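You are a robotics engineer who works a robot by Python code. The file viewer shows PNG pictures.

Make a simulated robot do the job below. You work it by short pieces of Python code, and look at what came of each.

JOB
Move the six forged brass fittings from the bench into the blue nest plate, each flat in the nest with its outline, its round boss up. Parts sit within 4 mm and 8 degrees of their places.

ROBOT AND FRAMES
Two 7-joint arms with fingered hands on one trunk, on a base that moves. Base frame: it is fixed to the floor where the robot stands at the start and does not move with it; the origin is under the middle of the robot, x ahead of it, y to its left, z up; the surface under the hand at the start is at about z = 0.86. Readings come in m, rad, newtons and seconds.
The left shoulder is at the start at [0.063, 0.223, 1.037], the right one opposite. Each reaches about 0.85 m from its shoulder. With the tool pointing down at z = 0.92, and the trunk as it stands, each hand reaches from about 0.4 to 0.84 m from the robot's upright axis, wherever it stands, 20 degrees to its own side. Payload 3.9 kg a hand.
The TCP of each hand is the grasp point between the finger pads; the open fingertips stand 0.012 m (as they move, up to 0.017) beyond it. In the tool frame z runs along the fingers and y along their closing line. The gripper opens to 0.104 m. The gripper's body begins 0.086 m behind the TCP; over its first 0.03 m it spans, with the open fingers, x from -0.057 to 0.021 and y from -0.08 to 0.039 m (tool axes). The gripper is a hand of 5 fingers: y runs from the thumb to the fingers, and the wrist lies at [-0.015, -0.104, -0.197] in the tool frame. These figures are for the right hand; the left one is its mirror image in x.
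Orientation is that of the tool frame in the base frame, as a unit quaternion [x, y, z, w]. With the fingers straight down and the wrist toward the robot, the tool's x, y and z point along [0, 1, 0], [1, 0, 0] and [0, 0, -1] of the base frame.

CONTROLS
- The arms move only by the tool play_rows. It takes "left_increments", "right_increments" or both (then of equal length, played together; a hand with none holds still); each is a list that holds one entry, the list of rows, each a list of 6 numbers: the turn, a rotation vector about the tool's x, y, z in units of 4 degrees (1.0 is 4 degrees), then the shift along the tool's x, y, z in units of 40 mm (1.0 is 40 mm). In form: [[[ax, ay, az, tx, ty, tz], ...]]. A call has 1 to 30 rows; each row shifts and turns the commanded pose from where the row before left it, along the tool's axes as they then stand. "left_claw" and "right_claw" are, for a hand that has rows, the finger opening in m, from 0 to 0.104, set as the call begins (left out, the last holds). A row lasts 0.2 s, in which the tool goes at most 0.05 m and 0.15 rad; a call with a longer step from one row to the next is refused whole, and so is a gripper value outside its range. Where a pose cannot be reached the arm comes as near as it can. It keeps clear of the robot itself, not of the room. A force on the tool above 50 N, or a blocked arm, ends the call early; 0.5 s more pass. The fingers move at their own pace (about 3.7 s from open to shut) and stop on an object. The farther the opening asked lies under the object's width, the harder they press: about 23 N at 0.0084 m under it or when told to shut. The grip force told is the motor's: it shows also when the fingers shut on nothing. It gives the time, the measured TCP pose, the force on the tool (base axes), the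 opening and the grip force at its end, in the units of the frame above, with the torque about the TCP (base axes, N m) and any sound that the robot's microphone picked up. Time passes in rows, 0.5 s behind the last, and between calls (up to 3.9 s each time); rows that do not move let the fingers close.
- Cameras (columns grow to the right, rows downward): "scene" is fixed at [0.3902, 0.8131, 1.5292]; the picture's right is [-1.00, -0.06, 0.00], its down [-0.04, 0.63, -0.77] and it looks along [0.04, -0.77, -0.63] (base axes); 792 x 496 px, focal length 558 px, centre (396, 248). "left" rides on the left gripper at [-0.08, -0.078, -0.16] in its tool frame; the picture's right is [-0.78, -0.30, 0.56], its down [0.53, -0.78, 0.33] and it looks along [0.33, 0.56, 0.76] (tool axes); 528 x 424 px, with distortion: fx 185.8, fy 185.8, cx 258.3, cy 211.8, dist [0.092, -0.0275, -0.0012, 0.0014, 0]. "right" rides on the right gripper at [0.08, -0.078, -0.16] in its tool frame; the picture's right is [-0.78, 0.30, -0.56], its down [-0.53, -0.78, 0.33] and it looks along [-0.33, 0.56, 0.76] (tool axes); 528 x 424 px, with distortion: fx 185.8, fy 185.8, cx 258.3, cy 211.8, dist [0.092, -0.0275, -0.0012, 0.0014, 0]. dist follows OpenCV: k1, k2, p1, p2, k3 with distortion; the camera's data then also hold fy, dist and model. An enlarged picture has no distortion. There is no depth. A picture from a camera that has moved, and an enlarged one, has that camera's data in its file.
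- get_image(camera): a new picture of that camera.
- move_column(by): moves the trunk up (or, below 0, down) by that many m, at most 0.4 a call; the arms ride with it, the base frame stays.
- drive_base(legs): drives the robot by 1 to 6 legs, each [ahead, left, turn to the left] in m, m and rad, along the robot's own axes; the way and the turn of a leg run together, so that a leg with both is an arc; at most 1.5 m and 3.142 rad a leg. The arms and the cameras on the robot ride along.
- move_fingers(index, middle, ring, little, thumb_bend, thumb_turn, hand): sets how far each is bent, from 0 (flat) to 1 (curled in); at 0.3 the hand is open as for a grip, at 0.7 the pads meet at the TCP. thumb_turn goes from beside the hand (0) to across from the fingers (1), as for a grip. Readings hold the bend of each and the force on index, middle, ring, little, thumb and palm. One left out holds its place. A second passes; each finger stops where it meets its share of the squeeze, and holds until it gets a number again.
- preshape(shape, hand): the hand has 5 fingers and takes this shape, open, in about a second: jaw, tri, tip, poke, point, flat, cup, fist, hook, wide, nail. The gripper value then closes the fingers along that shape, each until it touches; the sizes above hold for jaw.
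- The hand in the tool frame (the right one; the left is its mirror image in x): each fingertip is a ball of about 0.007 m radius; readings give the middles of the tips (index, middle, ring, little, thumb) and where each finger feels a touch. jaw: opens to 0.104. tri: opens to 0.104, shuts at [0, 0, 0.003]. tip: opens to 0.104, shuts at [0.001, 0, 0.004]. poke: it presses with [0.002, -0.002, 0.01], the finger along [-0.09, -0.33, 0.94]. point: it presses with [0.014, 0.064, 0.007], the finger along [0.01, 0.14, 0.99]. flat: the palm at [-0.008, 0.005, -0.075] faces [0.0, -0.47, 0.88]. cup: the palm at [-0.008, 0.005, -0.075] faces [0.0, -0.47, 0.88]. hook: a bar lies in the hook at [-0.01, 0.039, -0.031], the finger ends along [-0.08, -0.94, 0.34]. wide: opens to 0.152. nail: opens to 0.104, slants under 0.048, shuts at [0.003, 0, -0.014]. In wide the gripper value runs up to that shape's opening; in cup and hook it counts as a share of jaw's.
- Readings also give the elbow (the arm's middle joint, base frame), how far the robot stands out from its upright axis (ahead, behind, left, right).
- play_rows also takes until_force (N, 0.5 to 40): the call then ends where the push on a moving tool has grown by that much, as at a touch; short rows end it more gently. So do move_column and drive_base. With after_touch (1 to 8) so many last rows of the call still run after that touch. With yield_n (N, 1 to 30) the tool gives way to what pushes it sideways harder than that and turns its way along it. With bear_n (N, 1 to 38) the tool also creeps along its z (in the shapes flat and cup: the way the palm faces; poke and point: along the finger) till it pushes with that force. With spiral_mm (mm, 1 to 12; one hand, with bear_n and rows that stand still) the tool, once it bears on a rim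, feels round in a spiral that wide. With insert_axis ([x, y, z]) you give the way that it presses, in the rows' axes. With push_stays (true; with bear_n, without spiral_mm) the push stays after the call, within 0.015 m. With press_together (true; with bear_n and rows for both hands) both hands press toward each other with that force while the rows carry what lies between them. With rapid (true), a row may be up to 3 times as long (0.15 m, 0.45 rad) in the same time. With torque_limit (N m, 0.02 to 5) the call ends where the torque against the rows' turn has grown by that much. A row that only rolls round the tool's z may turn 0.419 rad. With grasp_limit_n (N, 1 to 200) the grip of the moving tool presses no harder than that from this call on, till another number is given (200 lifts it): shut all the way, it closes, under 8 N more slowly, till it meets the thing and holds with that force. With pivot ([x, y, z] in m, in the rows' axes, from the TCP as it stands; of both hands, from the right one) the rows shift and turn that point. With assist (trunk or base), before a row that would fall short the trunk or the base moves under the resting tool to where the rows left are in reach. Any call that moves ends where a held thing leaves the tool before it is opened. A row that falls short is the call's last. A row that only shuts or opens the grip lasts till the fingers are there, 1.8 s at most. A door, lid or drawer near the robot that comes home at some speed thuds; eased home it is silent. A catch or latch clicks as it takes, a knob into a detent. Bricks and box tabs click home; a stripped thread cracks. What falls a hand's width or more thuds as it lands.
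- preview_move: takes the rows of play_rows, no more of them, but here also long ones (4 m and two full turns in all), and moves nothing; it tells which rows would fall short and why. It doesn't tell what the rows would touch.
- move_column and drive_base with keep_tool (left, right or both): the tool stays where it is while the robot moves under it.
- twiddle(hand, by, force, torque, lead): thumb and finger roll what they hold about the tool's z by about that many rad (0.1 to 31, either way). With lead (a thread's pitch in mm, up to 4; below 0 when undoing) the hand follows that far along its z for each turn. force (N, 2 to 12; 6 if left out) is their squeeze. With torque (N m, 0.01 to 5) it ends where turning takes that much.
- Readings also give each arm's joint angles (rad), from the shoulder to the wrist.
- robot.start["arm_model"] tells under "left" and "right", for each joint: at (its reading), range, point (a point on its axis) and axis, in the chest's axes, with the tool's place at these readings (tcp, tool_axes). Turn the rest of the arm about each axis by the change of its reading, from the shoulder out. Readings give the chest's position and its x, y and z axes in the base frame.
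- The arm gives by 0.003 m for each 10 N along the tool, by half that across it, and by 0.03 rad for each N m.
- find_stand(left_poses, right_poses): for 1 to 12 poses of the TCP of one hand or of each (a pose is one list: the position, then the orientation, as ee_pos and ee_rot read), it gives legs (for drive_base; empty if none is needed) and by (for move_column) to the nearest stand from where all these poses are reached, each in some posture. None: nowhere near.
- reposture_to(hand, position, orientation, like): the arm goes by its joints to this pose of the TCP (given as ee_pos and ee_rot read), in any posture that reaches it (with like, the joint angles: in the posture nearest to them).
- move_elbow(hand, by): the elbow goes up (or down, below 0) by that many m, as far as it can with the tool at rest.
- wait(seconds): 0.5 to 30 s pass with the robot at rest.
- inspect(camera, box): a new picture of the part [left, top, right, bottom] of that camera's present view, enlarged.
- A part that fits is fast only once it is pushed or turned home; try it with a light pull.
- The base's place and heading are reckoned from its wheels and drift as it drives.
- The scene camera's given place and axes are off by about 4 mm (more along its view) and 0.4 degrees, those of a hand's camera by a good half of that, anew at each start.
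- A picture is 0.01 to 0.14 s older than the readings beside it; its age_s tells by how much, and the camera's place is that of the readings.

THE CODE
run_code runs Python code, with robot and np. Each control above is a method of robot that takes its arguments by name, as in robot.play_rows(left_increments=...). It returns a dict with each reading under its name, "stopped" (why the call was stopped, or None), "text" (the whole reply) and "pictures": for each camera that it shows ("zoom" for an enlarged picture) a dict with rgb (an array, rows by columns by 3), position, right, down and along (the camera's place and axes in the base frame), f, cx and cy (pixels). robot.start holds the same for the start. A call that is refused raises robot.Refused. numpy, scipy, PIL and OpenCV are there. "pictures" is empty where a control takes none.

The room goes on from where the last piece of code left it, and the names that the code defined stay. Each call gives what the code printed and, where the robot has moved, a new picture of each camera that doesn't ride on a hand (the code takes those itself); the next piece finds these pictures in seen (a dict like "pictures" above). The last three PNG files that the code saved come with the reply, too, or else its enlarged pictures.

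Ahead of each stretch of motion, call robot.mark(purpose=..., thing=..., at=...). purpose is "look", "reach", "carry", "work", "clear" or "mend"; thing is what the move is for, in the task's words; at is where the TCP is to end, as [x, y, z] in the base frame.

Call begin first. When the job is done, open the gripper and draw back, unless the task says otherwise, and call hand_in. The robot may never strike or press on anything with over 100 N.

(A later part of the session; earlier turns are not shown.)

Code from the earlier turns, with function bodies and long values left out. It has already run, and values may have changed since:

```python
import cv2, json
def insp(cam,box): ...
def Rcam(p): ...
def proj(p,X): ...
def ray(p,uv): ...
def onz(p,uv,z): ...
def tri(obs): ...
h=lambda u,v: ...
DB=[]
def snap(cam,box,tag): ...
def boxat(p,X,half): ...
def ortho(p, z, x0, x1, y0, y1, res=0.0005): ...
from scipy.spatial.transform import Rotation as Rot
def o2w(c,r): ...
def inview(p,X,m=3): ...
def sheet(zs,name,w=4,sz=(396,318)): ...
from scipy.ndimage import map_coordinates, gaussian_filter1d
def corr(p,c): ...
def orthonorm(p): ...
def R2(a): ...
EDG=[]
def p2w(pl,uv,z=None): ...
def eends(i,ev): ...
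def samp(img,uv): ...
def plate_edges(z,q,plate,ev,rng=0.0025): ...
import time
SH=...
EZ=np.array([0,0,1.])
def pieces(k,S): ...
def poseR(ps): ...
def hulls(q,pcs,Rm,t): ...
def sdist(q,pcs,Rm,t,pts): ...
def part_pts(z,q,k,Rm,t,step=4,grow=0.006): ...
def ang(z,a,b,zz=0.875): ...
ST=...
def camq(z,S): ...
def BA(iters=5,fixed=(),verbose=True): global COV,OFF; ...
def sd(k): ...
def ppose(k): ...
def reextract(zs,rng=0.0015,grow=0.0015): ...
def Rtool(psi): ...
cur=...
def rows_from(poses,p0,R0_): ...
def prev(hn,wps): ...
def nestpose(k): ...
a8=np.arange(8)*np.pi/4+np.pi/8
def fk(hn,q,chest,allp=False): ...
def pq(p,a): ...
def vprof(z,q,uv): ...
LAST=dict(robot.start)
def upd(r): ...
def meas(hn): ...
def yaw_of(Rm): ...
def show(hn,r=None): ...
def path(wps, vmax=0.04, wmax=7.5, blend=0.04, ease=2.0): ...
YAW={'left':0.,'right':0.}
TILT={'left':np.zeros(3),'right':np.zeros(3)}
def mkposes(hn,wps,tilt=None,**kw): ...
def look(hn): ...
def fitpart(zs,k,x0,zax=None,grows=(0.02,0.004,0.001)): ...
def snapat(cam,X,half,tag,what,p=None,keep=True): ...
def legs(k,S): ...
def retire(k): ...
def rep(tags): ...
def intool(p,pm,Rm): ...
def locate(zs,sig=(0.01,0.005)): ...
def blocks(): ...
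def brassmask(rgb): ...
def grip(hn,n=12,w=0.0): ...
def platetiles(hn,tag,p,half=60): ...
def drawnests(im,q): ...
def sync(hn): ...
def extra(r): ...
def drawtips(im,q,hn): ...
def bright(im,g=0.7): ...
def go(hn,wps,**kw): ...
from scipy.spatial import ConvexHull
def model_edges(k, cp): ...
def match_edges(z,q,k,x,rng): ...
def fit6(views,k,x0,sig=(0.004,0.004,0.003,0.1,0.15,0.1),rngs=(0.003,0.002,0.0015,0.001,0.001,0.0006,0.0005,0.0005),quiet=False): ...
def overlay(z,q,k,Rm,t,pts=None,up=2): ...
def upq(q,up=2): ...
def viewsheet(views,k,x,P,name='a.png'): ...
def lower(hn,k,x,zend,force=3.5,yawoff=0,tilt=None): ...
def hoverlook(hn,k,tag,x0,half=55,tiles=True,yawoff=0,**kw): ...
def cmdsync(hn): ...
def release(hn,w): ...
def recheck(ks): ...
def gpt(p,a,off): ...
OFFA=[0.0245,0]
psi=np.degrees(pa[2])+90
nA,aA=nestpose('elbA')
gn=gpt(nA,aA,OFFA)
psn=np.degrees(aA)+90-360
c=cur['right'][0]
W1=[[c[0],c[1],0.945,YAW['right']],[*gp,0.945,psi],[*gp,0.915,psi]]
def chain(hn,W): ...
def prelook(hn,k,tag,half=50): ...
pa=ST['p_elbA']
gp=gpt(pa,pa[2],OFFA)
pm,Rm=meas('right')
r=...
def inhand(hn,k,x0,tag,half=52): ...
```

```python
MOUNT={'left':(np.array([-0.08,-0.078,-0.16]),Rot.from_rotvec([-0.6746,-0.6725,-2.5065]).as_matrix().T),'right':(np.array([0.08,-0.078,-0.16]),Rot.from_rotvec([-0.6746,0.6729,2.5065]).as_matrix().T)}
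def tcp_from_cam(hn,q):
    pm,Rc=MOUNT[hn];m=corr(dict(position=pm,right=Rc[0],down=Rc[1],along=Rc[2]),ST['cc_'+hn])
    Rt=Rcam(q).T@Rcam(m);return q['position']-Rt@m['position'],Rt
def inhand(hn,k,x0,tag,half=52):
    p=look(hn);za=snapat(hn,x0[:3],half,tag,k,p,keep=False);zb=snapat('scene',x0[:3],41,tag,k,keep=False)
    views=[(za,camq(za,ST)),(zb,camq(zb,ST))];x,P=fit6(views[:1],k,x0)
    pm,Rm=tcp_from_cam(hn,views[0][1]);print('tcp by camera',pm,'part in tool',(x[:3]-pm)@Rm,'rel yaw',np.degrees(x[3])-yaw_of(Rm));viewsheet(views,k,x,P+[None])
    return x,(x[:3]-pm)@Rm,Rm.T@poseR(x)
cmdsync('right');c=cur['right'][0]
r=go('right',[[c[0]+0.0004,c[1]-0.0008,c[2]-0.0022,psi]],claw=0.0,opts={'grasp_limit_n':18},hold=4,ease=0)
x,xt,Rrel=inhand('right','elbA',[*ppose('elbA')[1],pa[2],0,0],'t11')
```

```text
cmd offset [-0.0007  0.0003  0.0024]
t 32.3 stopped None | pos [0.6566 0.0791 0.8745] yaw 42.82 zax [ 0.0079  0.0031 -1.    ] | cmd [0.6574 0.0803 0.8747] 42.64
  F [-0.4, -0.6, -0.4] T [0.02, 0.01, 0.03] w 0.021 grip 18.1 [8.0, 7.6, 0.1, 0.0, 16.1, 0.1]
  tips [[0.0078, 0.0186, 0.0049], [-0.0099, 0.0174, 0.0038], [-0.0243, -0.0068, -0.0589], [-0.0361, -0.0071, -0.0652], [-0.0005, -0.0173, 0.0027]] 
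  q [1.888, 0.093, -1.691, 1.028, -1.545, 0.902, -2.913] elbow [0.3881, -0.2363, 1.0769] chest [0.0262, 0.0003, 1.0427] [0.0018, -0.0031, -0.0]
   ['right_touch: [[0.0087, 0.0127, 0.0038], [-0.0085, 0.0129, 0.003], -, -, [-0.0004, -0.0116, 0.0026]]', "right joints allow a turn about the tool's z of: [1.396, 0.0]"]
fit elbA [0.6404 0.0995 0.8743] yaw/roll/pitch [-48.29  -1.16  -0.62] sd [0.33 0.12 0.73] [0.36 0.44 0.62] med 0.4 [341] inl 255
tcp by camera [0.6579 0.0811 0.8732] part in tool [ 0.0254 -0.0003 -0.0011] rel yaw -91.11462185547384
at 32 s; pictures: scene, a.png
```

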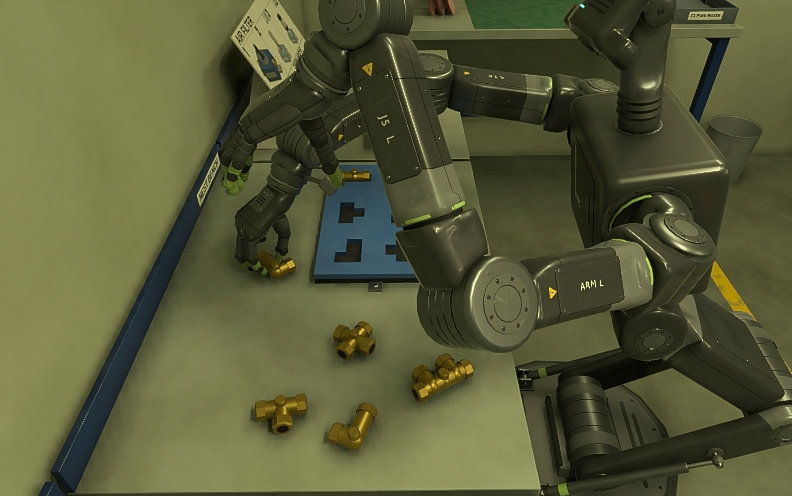

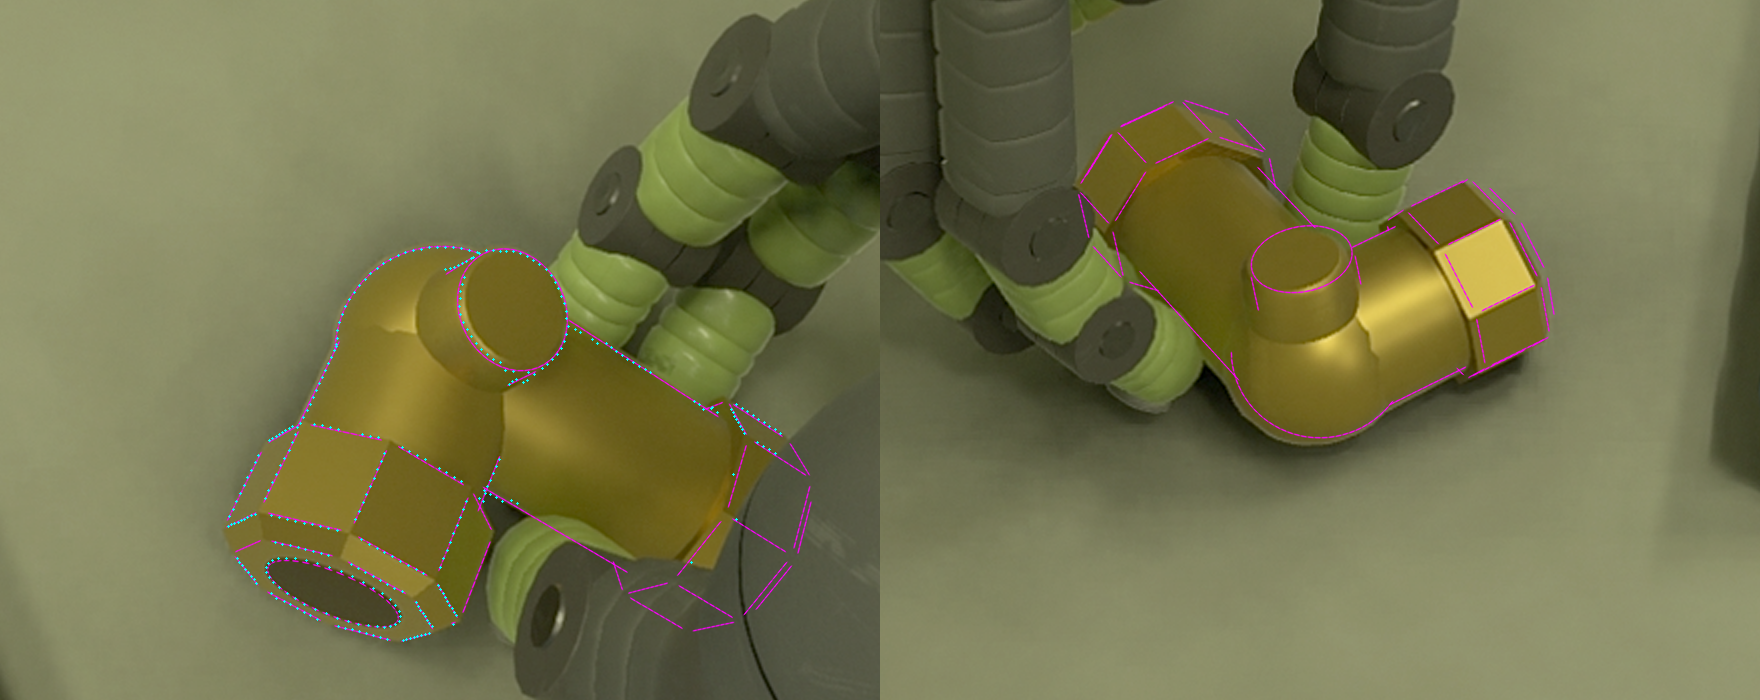

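```python
def cmdsync(hn):
    A=[];B=[];tips=np.array(LAST[hn+'_fingertips'])
    for d in([1.5,1.5,1.5],[-1.5,-1.5,1.5],[1.5,-1.5,-1.5],[-1.5,1.5,-1.5]):
        t=robot.preview_move(**{hn+'_increments':[[[0.,0.,0.]+[v/0.04 for v in d]]]})
        B.append(np.array(t[hn+' fingertips at the last pose, as now bent (base frame)']));A.append(tips+d)
    A=np.vstack(A);B=np.vstack(B);Rr,res=Rot.align_vectors(B-B.mean(0),A-A.mean(0));Rm=Rr.as_matrix();p=B.mean(0)-Rm@A.mean(0)
    print('cmd offset',p-cur[hn][0],Rot.from_matrix(Rm@cur[hn][1].T).as_rotvec(),'res',round(res,4))
    assert res<0.02
    y=yaw_of(Rm);y+=360*round((YAW[hn]-y)/360);cur[hn]=(p,Rm);YAW[hn]=y;TILT[hn]=Rot.from_matrix(Rtool(np.radians(y)).T@Rm).as_rotvec()
t0=time.time();cmdsync('right');print(time.time()-t0)
def placepose(k,xt,relyaw,near,yawoff=0):
    n,a=nestpose(k);ps=np.degrees(a+yawoff)-relyaw;ps+=360*round((near-ps)/360)
    return (n-Rtool(np.radians(ps))@xt)[:2],ps
gn,psn=placepose('elbA',xt,-91.1,-176);c=cur['right'][0]
robot.mark(purpose='carry',thing='far brass elbow fitting to its nest',at=[float(gn[0]),float(gn[1]),0.894])
r=go('right',[[c[0],c[1],0.945,YAW['right']],[*gn,0.945,psn],[*gn,0.906,psn]],vmax=0.022,wmax=8.4,blend=0.03,ease=2,tilt=[0,0,0],dry=True);print(r)
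```

```text
cmd offset [-0.0001  0.0001 -0.0001] [ 0.0046 -0.0075  0.0004] res 0.0034
6.845112085342407
(32, 'every row is in reach\nright fingertips at the last pose, as now bent (base frame): [[0.411, -0.196, 0.902], [0.409, -0.179, 0.902], [0.433, -0.162, 0.965], [0.433, -0.15, 0.971], [0.445, -0.185, 0.903]]')
at 32 s; pictures: scene
```

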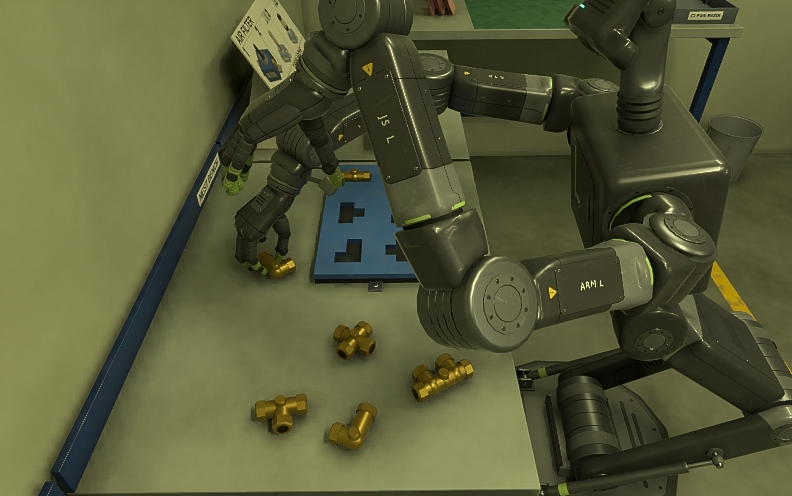

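```python
W=[[c[0],c[1],0.94,YAW['right']-8],[*gn,0.94,psn+10],[*gn,0.907,psn]]
kw=dict(vmax=0.022,wmax=8.4,blend=0.03,ease=2)
print(go('right',W,dry=True,**kw)[0])
r=go('right',W,**kw)
def guess(hn,xt,Rrel):
    pm,Rm=meas(hn);e=Rot.from_matrix(Rm@Rrel).as_euler('ZYX');return np.array([*(pm+Rm@xt),e[0],e[2],e[1]])
if not r['stopped']: x,views=hoverlook('right','elbA','t12',guess('right',xt+[0,0,0.0015],Rrel))
```

```text
30
t 39.4 stopped None | pos [ 0.4269 -0.1854  0.9075] yaw -174.89 zax [-0.01   0.001 -1.   ] | cmd [ 0.4276 -0.1863  0.907 ] -175.03
  F [0.4, -1.3, -3.0] T [0.03, 0.05, 0.0] w 0.0203 grip 17.9 [7.9, 8.0, 0.0, 0.0, 15.6, 0.1]
  tips [[0.0084, 0.0165, 0.0043], [-0.0088, 0.0182, 0.0031], [-0.0247, -0.0057, -0.0665], [-0.0369, -0.0042, -0.0711], [-0.0009, -0.0176, 0.0022]] 
  q [2.344, 0.482, -2.251, 1.566, -0.6, 1.749, 0.688] elbow [0.3187, -0.3596, 1.1961] chest [0.0268, 0.0001, 1.0436] [0.0018, -0.0031, -0.0]
   ['right_touch: [[0.0066, 0.0143, 0.0043], [-0.0107, 0.0134, 0.003], -, -, [-0.0009, -0.0123, 0.0031]]', "right joints allow a turn about the tool's z of: [2.269, -3.84]"]
[('r', 0.08, 96), ('r', 0.07, 33), ('r', 0.1, 7), ('r', 0.31, 23), ('r', 0.13, 17), ('r', 0.05, 21), ('r', 0.36, 17), ('s', 0.11, 93)] plate [ 0.4812 -0.0732  0.0677  0.8821] n [ 0.0005 -0.0004 -0.0005  0.0003  0.0001  0.0016]
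fit elbA [ 0.4315 -0.2121  0.9058] yaw/roll/pitch [94.6  -0.56 -5.2 ] sd [0.6  0.38 1.04] [0.44 0.88 0.78] med 0.37 [202, 0] inl 152
nest [ 0.4303 -0.2121  0.8821] 93.88 error mm [ 1.16  0.04 23.65] deg 0.72
part in tool [ 0.027  -0.0022  0.0016]
at 39 s; pictures: scene, a.png
```

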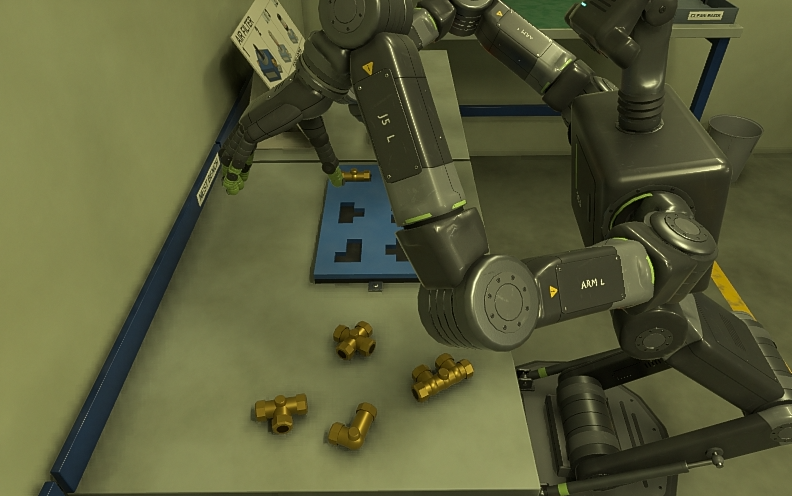

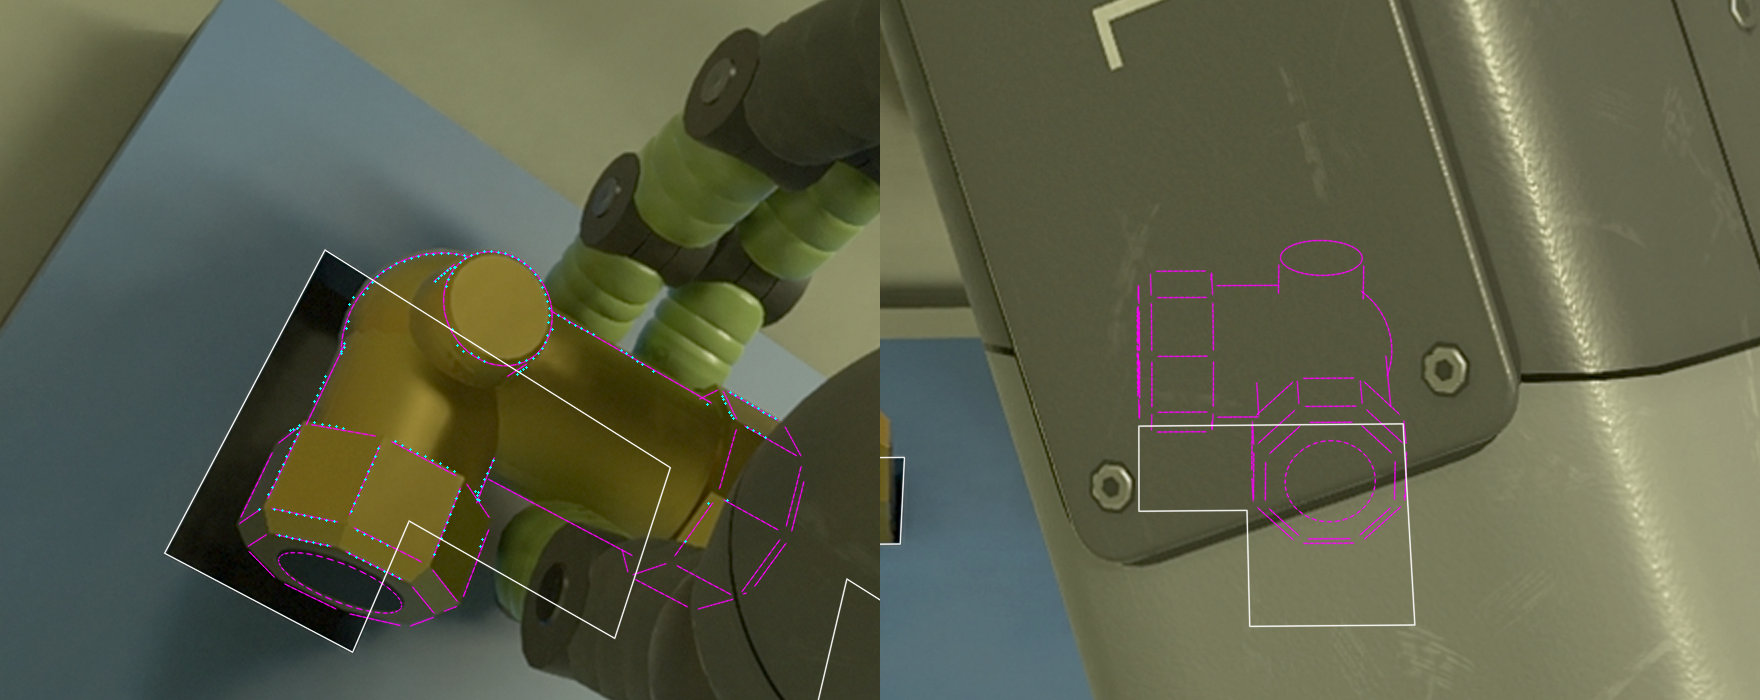

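```python
def raw_edges(k,cp,S):
    P=[];T=[]
    def seg(a,b,m=10):
        a=np.atleast_2d(a);b=np.atleast_2d(b);t=np.linspace(0.1,0.9,m) if m==10 else np.linspace(0.02,0.97,m)
        P.append((a[:,None]+(b-a)[:,None]*t[None,:,None]).reshape(-1,3));d=(b-a)/np.linalg.norm(b-a,axis=1,keepdims=True);T.append(np.repeat(d,m,0))
    def circ(c,u,v,r,m=48):
        a=(np.arange(m)*2*np.pi/m)[:,None];P.append(c+r*(np.cos(a)*u+np.sin(a)*v));T.append(-np.sin(a)*u+np.cos(a)*v)
    def cylsil(o,d,r,t0,t1,m=30):
        w=cp-o;w=w-(w@d)*d;D=np.linalg.norm(w);w/=D;s=np.cross(d,w);c=r/D
        for sg in(1,-1): e=r*(c*w+sg*np.sqrt(1-c*c)*s);seg(o+e+d*t0,o+e+d*t1,m)
    cs=set()
    for o,d,Ln in legs(k,S):
        cs.add(o);o=np.array([*o,0.]);s=np.array([-d[1],d[0],0.]);d=np.array([*d,0.])
        ring=lambda r,t:o+d*t+r*(np.cos(a8)[:,None]*s+np.sin(a8)[:,None]*EZ)
        A,B,C=ring(S['Rn'],Ln-S['ln']),ring(S['Rn'],Ln-S['ch']),ring(S['Re'],Ln)
        seg(A,B)
        for Rg in(A,B,C): seg(Rg,np.roll(Rg,-1,0))
        cylsil(o,d,S['r'],0,Ln-S['ln']);circ(o+d*(Ln+S['bo']),s,EZ,S['RB'],36)
    for o in sorted(cs):
        o=np.array([*o,0.]);w=cp-o;w/=np.linalg.norm(w);u=np.cross(w,EZ);u/=np.linalg.norm(u);circ(o,u,np.cross(w,u),S['rs'],80)
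    cylsil(np.zeros(3),EZ,S['rb'],0.009,S['hb']-0.0007,10);circ(EZ*(S['hb']-0.0003),np.array([1.,0,0]),np.array([0,1.,0]),S['rt'])
    return np.vstack(P),np.vstack(T)
def model_edges(k,cp,idx=False):
    S=dict(SH);S['Re']=S['Rn']-S['ch'];S['rt']=S['rb']-0.0003;S['bo']=0.0002
    P,T=raw_edges(k,cp,S);vis=np.ones(len(P),bool);D=cp-P;D/=np.linalg.norm(D,axis=1,keepdims=True)
    for pc_ in pieces(k,S):
        E=ConvexHull(pc_).equations;a=P@E[:,:3].T+E[:,3]+0.00015;b=D@E[:,:3].T
        with np.errstate(divide='ignore',invalid='ignore'): t=-a/b
        lo=np.where(b<0,t,-1e9).max(1);hi=np.where(b>0,t,1e9).min(1);vis&=~(np.maximum(lo,0)<hi)
    P,T=raw_edges(k,cp,SH);model_edges.idx=np.where(vis)[0]
    return P[vis],T[vis]
SH.update(Re=SH['Rn']-SH['ch'],rt=SH['rb']-0.0003,bo=0.0002,RB=0.0076);SHK=list(SH);ST['sh']=np.array([SH[k] for k in SHK]);sh0=ST['sh'].copy()
def match_edges(z,q,k,x,rng):
    Rm=poseR(x);P,T=model_edges(k,(q['position']-x[:3])@Rm);idx=model_edges.idx
    if 'lg' not in z: z['sm']=cv2.GaussianBlur(z['rgb'].astype(np.float32),(0,0),0.8);z['lg']=np.log(z['sm']+14)
    uv=proj(q,P@Rm.T+x[:3]);tg=proj(q,(P+T*1e-4)@Rm.T+x[:3])-uv;tg/=np.linalg.norm(tg,axis=1,keepdims=True);nr=np.stack([-tg[:,1],tg[:,0]],-1)
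    sc=q['f']/((x[:3]-q['position'])@q['along']);R_=max(rng*sc,1.8);ds=np.arange(-np.ceil(R_+3),np.ceil(R_+3)+.1,0.5)
    U=uv[:,None]+ds[None,:,None]*nr[:,None]
    def rm(img): return sum(cv2.remap(img,(U[...,0]+o*tg[:,None,0]-.5).astype(np.float32),(U[...,1]+o*tg[:,None,1]-.5).astype(np.float32),cv2.INTER_LINEAR,borderMode=cv2.BORDER_REPLICATE) for o in(-2,0,2))/3
    C=rm(z['sm']);G=np.linalg.norm(np.gradient(C,0.5,axis=1),axis=2);GL=np.linalg.norm(np.gradient(rm(z['lg']),0.5,axis=1),axis=2)
    if rng>0.0007: br=(C[...,0]>1.07*C[...,1])&(C[...,0]>1.5*C[...,2])&(C[...,0]>14)
    else: br=(C[...,0]>0.95*C[...,1])&(C[...,0]>1.55*C[...,2])&(C[...,0]>14)
    H,W=z['rgb'].shape[:2];out=[]
    for i in range(len(P)):
        if not(5<uv[i,0]<W-5 and 5<uv[i,1]<H-5): continue
        g=G[i];js=[j for j in range(5,len(ds)-5) if abs(ds[j])<=R_ and g[j]>=g[j-1] and g[j]>g[j+1] and GL[i,j]>0.045 and(br[i,j-5] or br[i,j+5])]
        if not js: continue
        j=max(js,key=lambda j:min(GL[i,j],0.15)*np.exp(-(ds[j]/R_)**2*1.5));d=ds[j]+0.25*(g[j-1]-g[j+1])/(g[j-1]-2*g[j]+g[j+1])
        out.append(np.r_[P[i],uv[i]+d*nr[i],nr[i],idx[i]])
    out=np.array(out).reshape(-1,8);match_edges.idx=out[:,7].astype(int);return out[:,:7]
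def toedges(zs,rng):
    for z in zs:
        ks=list(z.get('pp',{}))+list(z.get('pm',{}));z['pp']={};z['pm']={}
        for k in ks:
            Rm,t=ppose(k);q=camq(z,ST);m=match_edges(z,q,k,np.r_[t,ST['p_'+k][2]],rng);z['pm'][k]=(match_edges.idx,m,(q['position']-t)@Rm)
_blocks2=blocks
def blocks():
    B=_blocks2()
    for z in DB:
        ck=['cc_'+z['cam']]+([] if z['cam']=='scene' else ['n_%s_%s'%(z['cam'],z['tag'])])
        for k,(idx,m,cp) in z.get('pm',{}).items():
            if len(idx)<10: continue
            def f(S,z=z,k=k,idx=idx,m=m,cp=cp,cache={}):
                key=S['sh'].tobytes()
                if key not in cache: cache[key]=raw_edges(k,cp,dict(zip(SHK,S['sh'])))[0][idx]
                p=S['p_'+k];X=cache[key]@poseR([0,0,0,p[2]]).T+[p[0],p[1],S['zax'][0]]
                return ((proj(camq(z,S),X)-m[:,3:5])*m[:,5:]).sum(1)
            B.append((f,ck+['p_'+k,'sh','zax'],True,0.35,(z['cam'],z['tag'],k)))
    return B
t0=time.time()
for rg in(0.0008,0.0006,0.0005): toedges(DB,rg);BA(3,verbose=False)
print(time.time()-t0,{k:float(round(v*1000,2)) for k,v in SH.items()});rep(['t10'])
views=[(z,camq(z,ST)) for z,q in views];n,a=nestpose('elbA')
x0=guess('right',xt+[0,0,0.003],Rrel);x0[5]=-0.08
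x,P=fit6(views[:1],'elbA',x0);print('error mm',((x[:3]-n)*1000).round(2),'deg',np.degrees(x[3]-a).round(2))
zz=snapat('right',x[:3]+[0.008,0.015,0],36,'t12','elbA',keep=False);x,P=fit6([(zz,camq(zz,ST))],'elbA',x0);print('error mm',((x[:3]-n)*1000).round(2),'deg',np.degrees(x[3]-a).round(2))
pm,Rm=tcp_from_cam('right',camq(zz,ST));print(pm,(x[:3]-pm)@Rm)
viewsheet([(zz,camq(zz,ST))],'elbA',x,P)
```

```text
9.387274742126465 {'r': 11.61, 'Rn': 14.12, 'ln': 13.07, 'ch': 2.02, 'rs': 12.5, 'rb': 7.88, 'hb': 18.38, 'str_a': 34.03, 'tee_a': 34.03, 'tee_b': 34.0, 'cross_a': 32.01, 'cross_b': 32.01, 'mani_a': 46.03, 'mani_s': 19.99, 'mani_b': 32.02, 'elbA_a': 50.09, 'elbA_b': 31.78, 'elbB_a': 49.98, 'elbB_b': 31.95, 'Re': 11.91, 'rt': 6.86, 'bo': 0.08, 'RB': 8.04}
[('r', 'plate', 0.12, 80), ('r', 'plate', 0.11, 30), ('r', 'elbA', 0.4, 489)]
cc_scene [-0.0013 -0.0051  0.0026  0.0028  0.0059  0.0084] [0.0003 0.0011 0.0009 0.0013 0.0007 0.002 ]
cc_left [-0.0015 -0.001   0.0002  0.0012 -0.0019  0.003 ] [0.0013 0.0012 0.0013 0.001  0.0009 0.001 ]
cc_right [-0.0019 -0.0017  0.0012  0.0004 -0.003  -0.0026] [0.0011 0.0009 0.0011 0.0006 0.0006 0.0007]
plate [ 0.4812 -0.0731  0.0678  0.882 ] [0.0011 0.0011 0.0014 0.0007]
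zax [0.8731] [0.0007]
p_elbA [ 0.6412  0.0985 -0.8245] [0.0005 0.0006 0.0023]
p_cross [ 0.4882  0.2479 -2.0687] [0.0006 0.0008 0.0018]
p_tee [0.5727 0.3723 0.2531] [0.0007 0.001  0.002 ]
p_elbB [ 0.4686  0.4146 -1.854 ] [0.0008 0.001  0.0024]
p_mani [ 0.3544  0.3147 -2.5422] [0.0008 0.0009 0.0017]
p_str [ 0.7511 -0.1992  0.4647] [0.0006 0.0005 0.002 ]
n_right_t10 [-0.0005  0.0002  0.0006  0.0001  0.0004 -0.0011] [0.0009 0.0009 0.0008 0.0006 0.0006 0.0005]
fit elbA [ 0.4305 -0.2119  0.9038] yaw/roll/pitch [95.22 -0.05 -4.62] sd [0.31 0.25 0.6 ] [0.25 0.54 0.52] med 0.2 [325] inl 275
error mm [ 0.23  0.27 21.76] deg 1.34
fit elbA [ 0.4305 -0.2119  0.9038] yaw/roll/pitch [95.21  0.06 -4.61] sd [0.24 0.19 0.45] [0.19 0.42 0.4 ] med 0.28 [314] inl 253
error mm [ 0.16  0.28 21.73] deg 1.33
[ 0.4284 -0.1875  0.9064] [0.0245 0.0001 0.0025]
at 39 s; pictures: a.png
```

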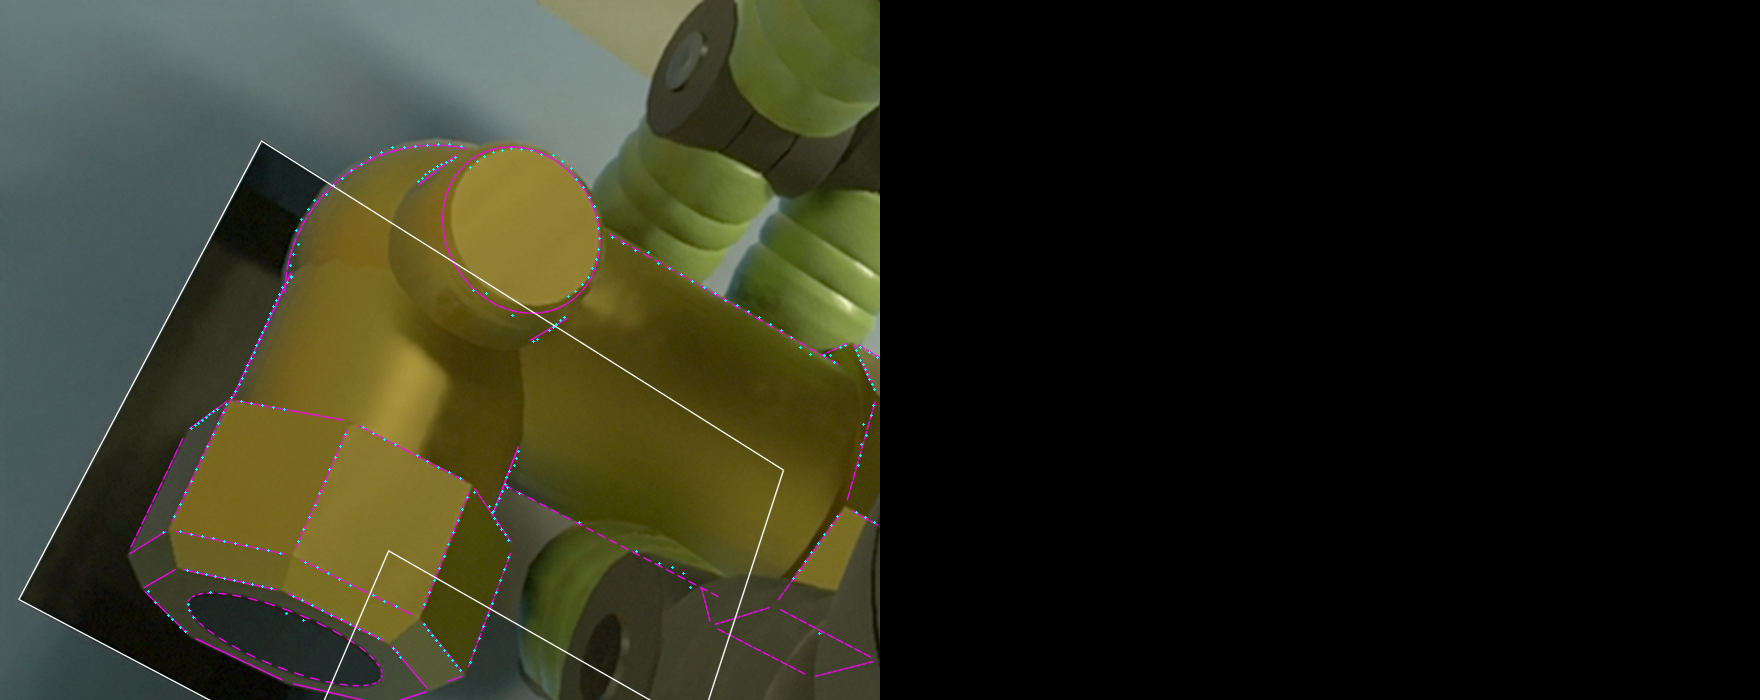

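```python
def lower(hn,k,x,q,zend,force=3.5,yawoff=0,level=1.0,dz1=0.005):
    n,a=nestpose(k);pm,_=tcp_from_cam(hn,q);c,Rc=cur[hn]
    Rc_=poseR([0,0,0,a+yawoff,x[4]*(1-level),x[5]*(1-level)])@poseR(x).T
    tgt=n+Rc_@(pm-x[:3]);xy=c[:2]+tgt[:2]-pm[:2];Rn=Rc_@Rc
    y=yaw_of(Rn);y+=360*round((YAW[hn]-y)/360);tl=Rot.from_matrix(Rtool(np.radians(y)).T@Rn).as_rotvec()
    print('shift',(xy-c[:2])*1000,'yaw',y-YAW[hn],'tilt',np.degrees(tl))
    rv=Rot.from_matrix(Rc.T@Rn).as_rotvec();poses=[]
    for s,zf in((0.6,0.4),(1.0,1.0)): poses.append((np.r_[c[:2]+(xy-c[:2])*s,c[2]-dz1*zf],Rc@Rot.from_rotvec(rv*s).as_matrix()))
    m=int(np.ceil((c[2]-dz1-zend)/0.0025))
    for zz in np.linspace(c[2]-dz1,zend,m+1)[1:]: poses.append((np.r_[xy,zz],Rn))
    rows=rows_from(poses,c,Rc);t=robot.preview_move(**{hn+'_increments':[rows]})['text']
    if 'every row is in reach' not in t: raise RuntimeError(t)
    r=upd(robot.play_rows(**{hn+'_increments':[rows],'until_force':force}));cur[hn]=poses[-1];YAW[hn]=y;TILT[hn]=tl
    cmdsync(hn);show(hn);extra(r);return r
r=lower('right','elbA',x,camq(zz,ST),0.8935)
pm,Rm=meas('right')
x,views=hoverlook('right','elbA','t13',[n[0],n[1],pm[2]-0.001,a,0,0])
```

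```text
shift [ 0.3931 -0.1051] yaw -1.3643039228975624 tilt [-0.4134  4.5144 -0.0163]
cmd offset [-0.      0.0002 -0.0002] [-0.0008 -0.0008 -0.0014] res 0.0036
t 41.0 stopped None | pos [ 0.4284 -0.1867  0.8928] yaw -176.53 zax [-0.0018 -0.0806 -0.9967] | cmd [ 0.4279 -0.1862  0.8933] -176.47
  F [0.0, 0.0, -2.6] T [0.02, 0.02, 0.03] w 0.0203 grip 17.5 [7.8, 8.1, 0.1, 0.0, 15.8, 0.1]
  tips [[0.0084, 0.0165, 0.0043], [-0.0088, 0.0182, 0.0031], [-0.0247, -0.0057, -0.0665], [-0.0369, -0.0042, -0.0711], [-0.0009, -0.0176, 0.0022]] 
  q [2.328, 0.438, -2.274, 1.564, -0.623, 1.728, 0.752] elbow [0.3223, -0.3483, 1.1904] chest [0.0268, 0.0001, 1.0436] [0.0018, -0.0031, -0.0]
   ['right_touch: [[0.0067, 0.0131, 0.0047], [-0.0087, 0.0127, 0.0028], -, -, [-0.0013, -0.0124, 0.0028]]', "right joints allow a turn about the tool's z of: [2.094, -3.84]"]
[('r', 0.17, 15), ('r', 0.07, 11), ('r', 0.12, 22), ('r', 0.08, 21), ('r', 0.07, 24), ('s', 0.11, 87)] plate [ 0.4813 -0.0733  0.0679  0.882 ] n [-0.0001  0.0002  0.0003  0.0002 -0.0002  0.0006]
fit elbA [ 0.4316 -0.2119  0.8933] yaw/roll/pitch [93.87 -0.36  0.34] sd [0.24 0.22 0.51] [0.24 0.57 0.58] med 0.28 [333, 41] inl 302
nest [ 0.4304 -0.2123  0.882 ] 93.89 error mm [ 1.2   0.43 11.29] deg -0.02
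part in tool [ 0.0253 -0.0017  0.0015]
at 41 s; pictures: scene, a.png
```

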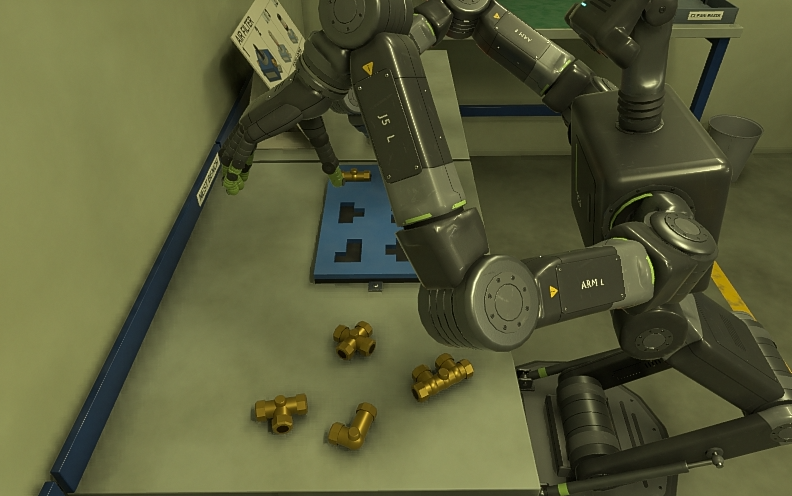

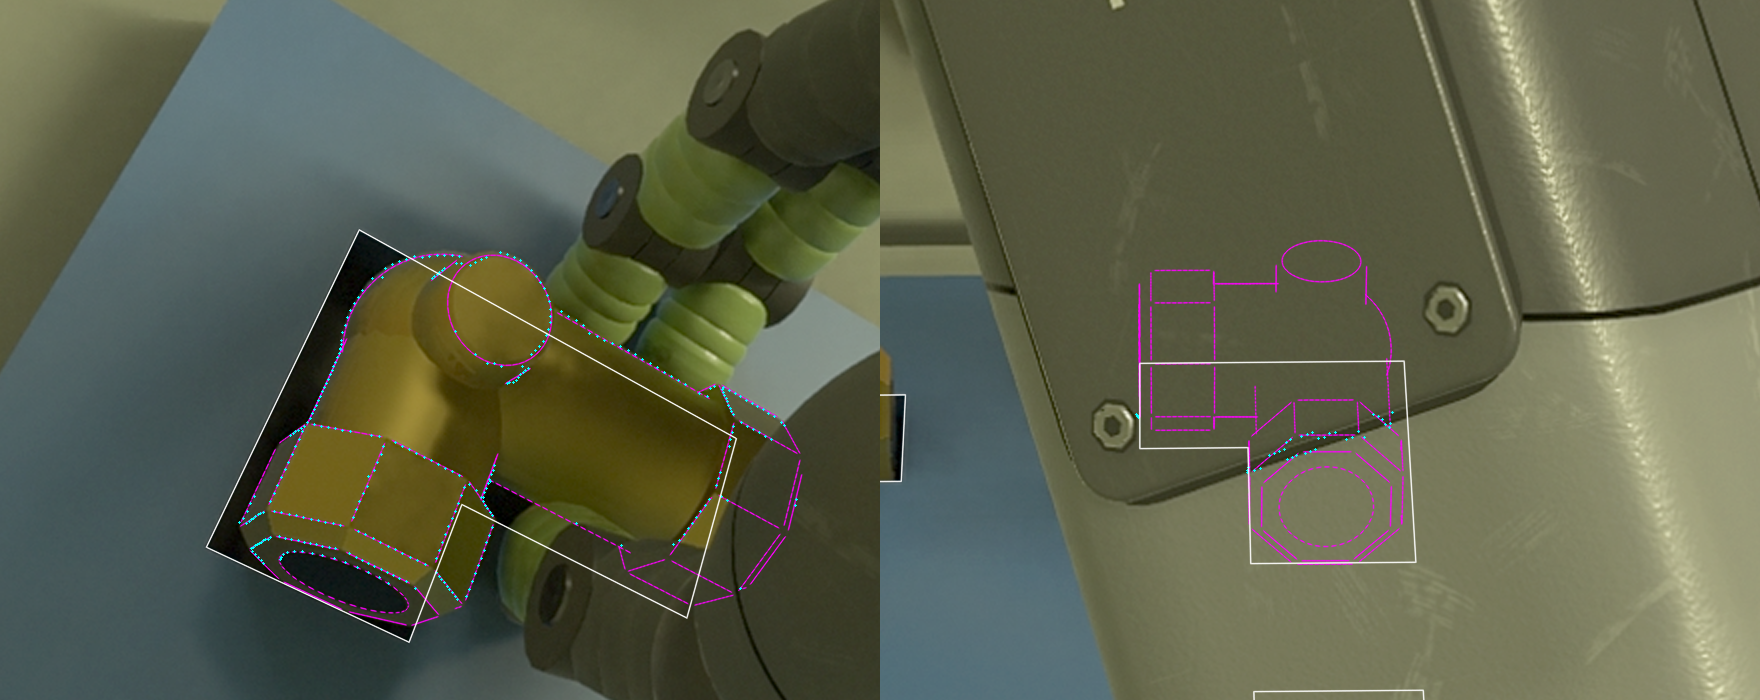

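```python
def plate_edges(z,q,plate,ev,rng=0.0025):
    out=[];H,W=z['rgb'].shape[:2]; img=cv2.GaussianBlur(z['rgb'].astype(np.float32),(0,0),0.7)
    for i,(n,ax,_,_) in enumerate(EDG):
        A,B=eends(i,ev);Ln=np.linalg.norm(B-A);t=(B-A)/Ln;nr=np.array([t[1],-t[0]])
        ss=np.arange(0.002,Ln-0.0019,0.0015 if n!='P' else 0.003)
        ds=np.linspace(-rng,rng,61);Xw=p2w(plate,A+ss[:,None,None]*t+ds[None,:,None]*nr)
        ok0=(((Xw-q['position'])@q['along'])>0.03).all(1);uv=proj(q,Xw)
        ok=ok0&((uv[...,0]>2)&(uv[...,0]<W-2)&(uv[...,1]>2)&(uv[...,1]<H-2)).all(1)
        if not ok.any(): continue
        uv=uv[ok]; col=cv2.remap(img,(uv[...,0]-0.5).astype(np.float32),(uv[...,1]-0.5).astype(np.float32),cv2.INTER_LINEAR)
        for u,c in zip(uv,col):
            top=c[:6].mean(0)
            if not(top[2]>top[0]*1.1 and top[2]>32): continue
            pxs=np.linalg.norm(u[-1]-u[0])/60
            g=-gaussian_filter1d(c[:,2]-(0.7*c[:,0] if n=='P' else 0),max(0.5/pxs,1),order=1,mode='nearest')/pxs
            th=max(2.5,0.4*g.max());pk=np.where((g[4:57]>=g[3:56])&(g[4:57]>g[5:58])&(g[4:57]>th))[0]+4
            if not len(pk): continue
            j=pk[0]; d=0.5*(g[j-1]-g[j+1])/(g[j-1]-2*g[j]+g[j+1]);o=c[min(60,j+int(2.5/pxs))]
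            if n!='P' and o[1]>o[2]*1.5 and o[1]>38: continue
            out.append((i,*(u[j]+d*(u[j+1]-u[j]))))
    return np.array(out).reshape(-1,3)
def refit(hn,k,tag,views,x0,yawoff=0,**kw):
    zs=[z for z in DB if z['tag']==tag];reextract(zs,0.001);BA(2,verbose=False,fixed=('sh',))
    print([(name[0][0],float(np.median(np.abs(f(ST))).round(2)),len(f(ST))) for f,ks,rob,w,name in blocks() if rob and name[1]==tag],'plate',ST['plate'],'n',ST['n_%s_%s'%(hn,tag)])
    views=[(z,camq(z,ST)) for z,q in views];n,a=nestpose(k)
    x,P=fit6(views[:1],k,x0,**kw);print('  hand only: error mm',((x[:3]-n)*1000).round(2),'deg',np.degrees(x[3]-a-yawoff).round(2));P=P+[None]
    if len(match_edges(*views[1],k,x,0.0015))>60:
        x,P=fit6(views,k,x,rngs=(0.0015,0.001,0.001,0.0006,0.0005));print('  both: error mm',((x[:3]-n)*1000).round(2),'deg',np.degrees(x[3]-a-yawoff).round(2))
    viewsheet(views,k,x,P);pm,Rm=tcp_from_cam(hn,views[0][1]);print('tcp by camera',pm,'part in tool',(x[:3]-pm)@Rm)
    return x,views
def hoverlook(hn,k,tag,x0,half=55,yawoff=0,**kw):
    p=look(hn);zs=platetiles(hn,tag,p);za=snapat(hn,x0[:3],half,tag,k,p);zb=snapat('scene',x0[:3],41,tag,k);zs+=[za,zb]
    reextract(zs,0.004);BA(2,verbose=False,fixed=('sh',));reextract(zs,0.0015);BA(1,verbose=False,fixed=('sh',))
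    return refit(hn,k,tag,[(za,0),(zb,0)],x0,yawoff,**kw)
x,views=refit('right','elbA','t13',views,[n[0],n[1],pm[2]-0.001,a,0,0])
```

```text
[('r', 0.11, 64), ('r', 0.09, 67), ('r', 0.07, 62), ('r', 0.08, 78), ('r', 0.08, 63), ('r', 0.15, 11), ('r', 0.07, 83), ('s', 0.09, 158)] plate [ 0.4813 -0.0733  0.0679  0.882 ] n [-0.0003  0.0005  0.0002  0.0003 -0.0003  0.0006]
fit elbA [ 0.4315 -0.2118  0.8933] yaw/roll/pitch [93.86 -0.27  0.28] sd [0.34 0.25 0.67] [0.26 0.64 0.6 ] med 0.23 [337] inl 284
  hand only: error mm [ 1.14  0.5  11.3 ] deg -0.03
tcp by camera [ 0.4301 -0.1871  0.8937] part in tool [0.0246 0.0001 0.0024]
at 41 s; pictures: a.png
```

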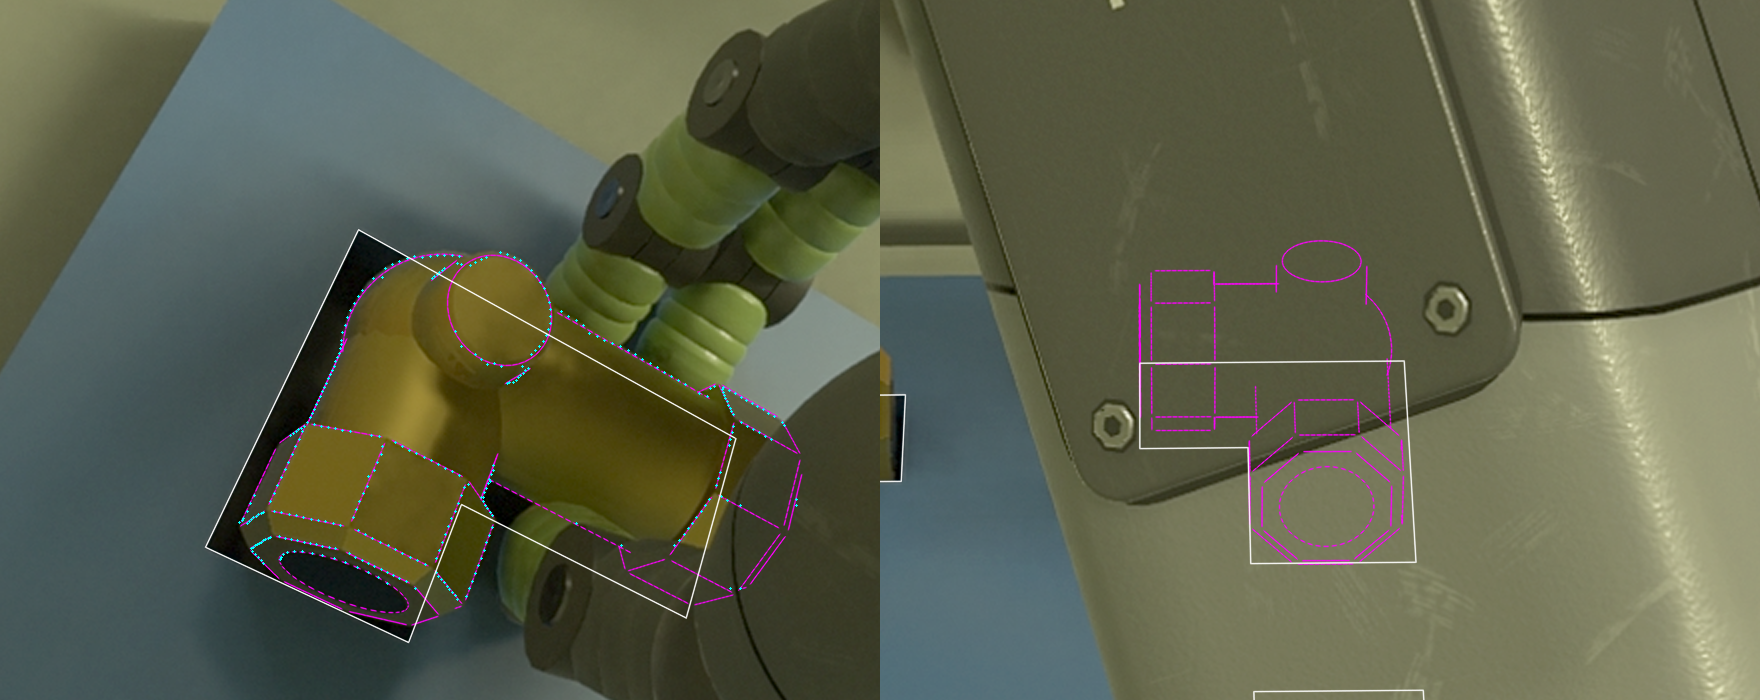

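```python
c=cur['right'][0]
r=go('right',[[c[0]-0.0009,c[1]-0.0003,c[2]-0.0006,YAW['right']]],ease=0)
robot.mark(purpose='clear',thing='far brass elbow fitting',at=[0.45,-0.3,1.05])
r=release('right',0.034)
x,views=hoverlook('right','elbA','t14',[n[0],n[1],n[2]+0.003,a,0,0])
```

```text
t 41.6 stopped None | pos [ 0.4275 -0.1866  0.8929] yaw -176.53 zax [-0.0018 -0.0806 -0.9967] | cmd [ 0.427  -0.1865  0.8927] -176.47
  F [1.4, -0.9, -0.9] T [0.06, -0.01, 0.0] w 0.0206 grip 17.8 [7.8, 8.9, 0.0, 0.1, 17.4, 0.0]
  tips [[0.0079, 0.0169, 0.005], [-0.0088, 0.0182, 0.0031], [-0.0247, -0.0057, -0.0665], [-0.0369, -0.0042, -0.0711], [-0.0005, -0.0177, 0.0026]] 
  q [2.33, 0.443, -2.274, 1.571, -0.623, 1.726, 0.756] elbow [0.3227, -0.3491, 1.1907] chest [0.0267, 0.0002, 1.0437] [0.0018, -0.0031, -0.0]
   ['right_touch: [[0.0068, 0.0133, 0.0044], [-0.0109, 0.0124, 0.0036], -, -, [-0.0008, -0.0122, 0.0038]]', "right joints allow a turn about the tool's z of: [2.094, -3.84]"]
t 43.2 stopped None | pos [ 0.4275 -0.1869  0.8954] yaw -176.54 zax [-0.0046 -0.0807 -0.9967] | cmd [ 0.427  -0.1865  0.8927] -176.47
  F [0.3, 1.0, 1.3] T [0.02, 0.05, -0.01] w 0.0347 grip 0.0 [0.0, 1.5, 0.0, 0.1, 0.0, 0.1]
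  tips [[0.0094, 0.0231, 0.0039], [-0.0089, 0.0252, 0.0044], [-0.0251, -0.0058, -0.0562], [-0.0366, -0.0077, -0.0633], [0.0005, -0.0246, 0.003]] 
  q [2.33, 0.442, -2.274, 1.569, -0.621, 1.728, 0.756] elbow [0.3226, -0.3476, 1.1937] chest [0.0264, 0.0004, 1.0437] [0.0018, -0.0031, -0.0]
   ['right_touch: [-, [-0.0139, 0.0242, 0.0116], -, -, -]', "right joints allow a turn about the tool's z of: [2.094, -3.84]"]
[('r', 0.1, 64), ('r', 0.08, 67), ('r', 0.12, 62), ('r', 0.06, 80), ('r', 0.08, 64), ('r', 0.2, 11), ('r', 0.09, 87), ('s', 0.08, 184)] plate [ 0.4811 -0.0732  0.068   0.8821] n [-0.0007  0.0002  0.0016 -0.0001  0.0008 -0.0003]
fit elbA [ 0.4298 -0.2117  0.8855] yaw/roll/pitch [ 93.81  -2.06 -10.47] sd [0.36 0.2  0.54] [0.24 0.81 0.56] med 0.19 [388] inl 349
  hand only: error mm [-0.48  0.61  3.43] deg -0.08
tcp by camera [ 0.4282 -0.1873  0.8941] part in tool [ 0.0236 -0.0002  0.0105]
at 43 s; pictures: scene, a.png
```

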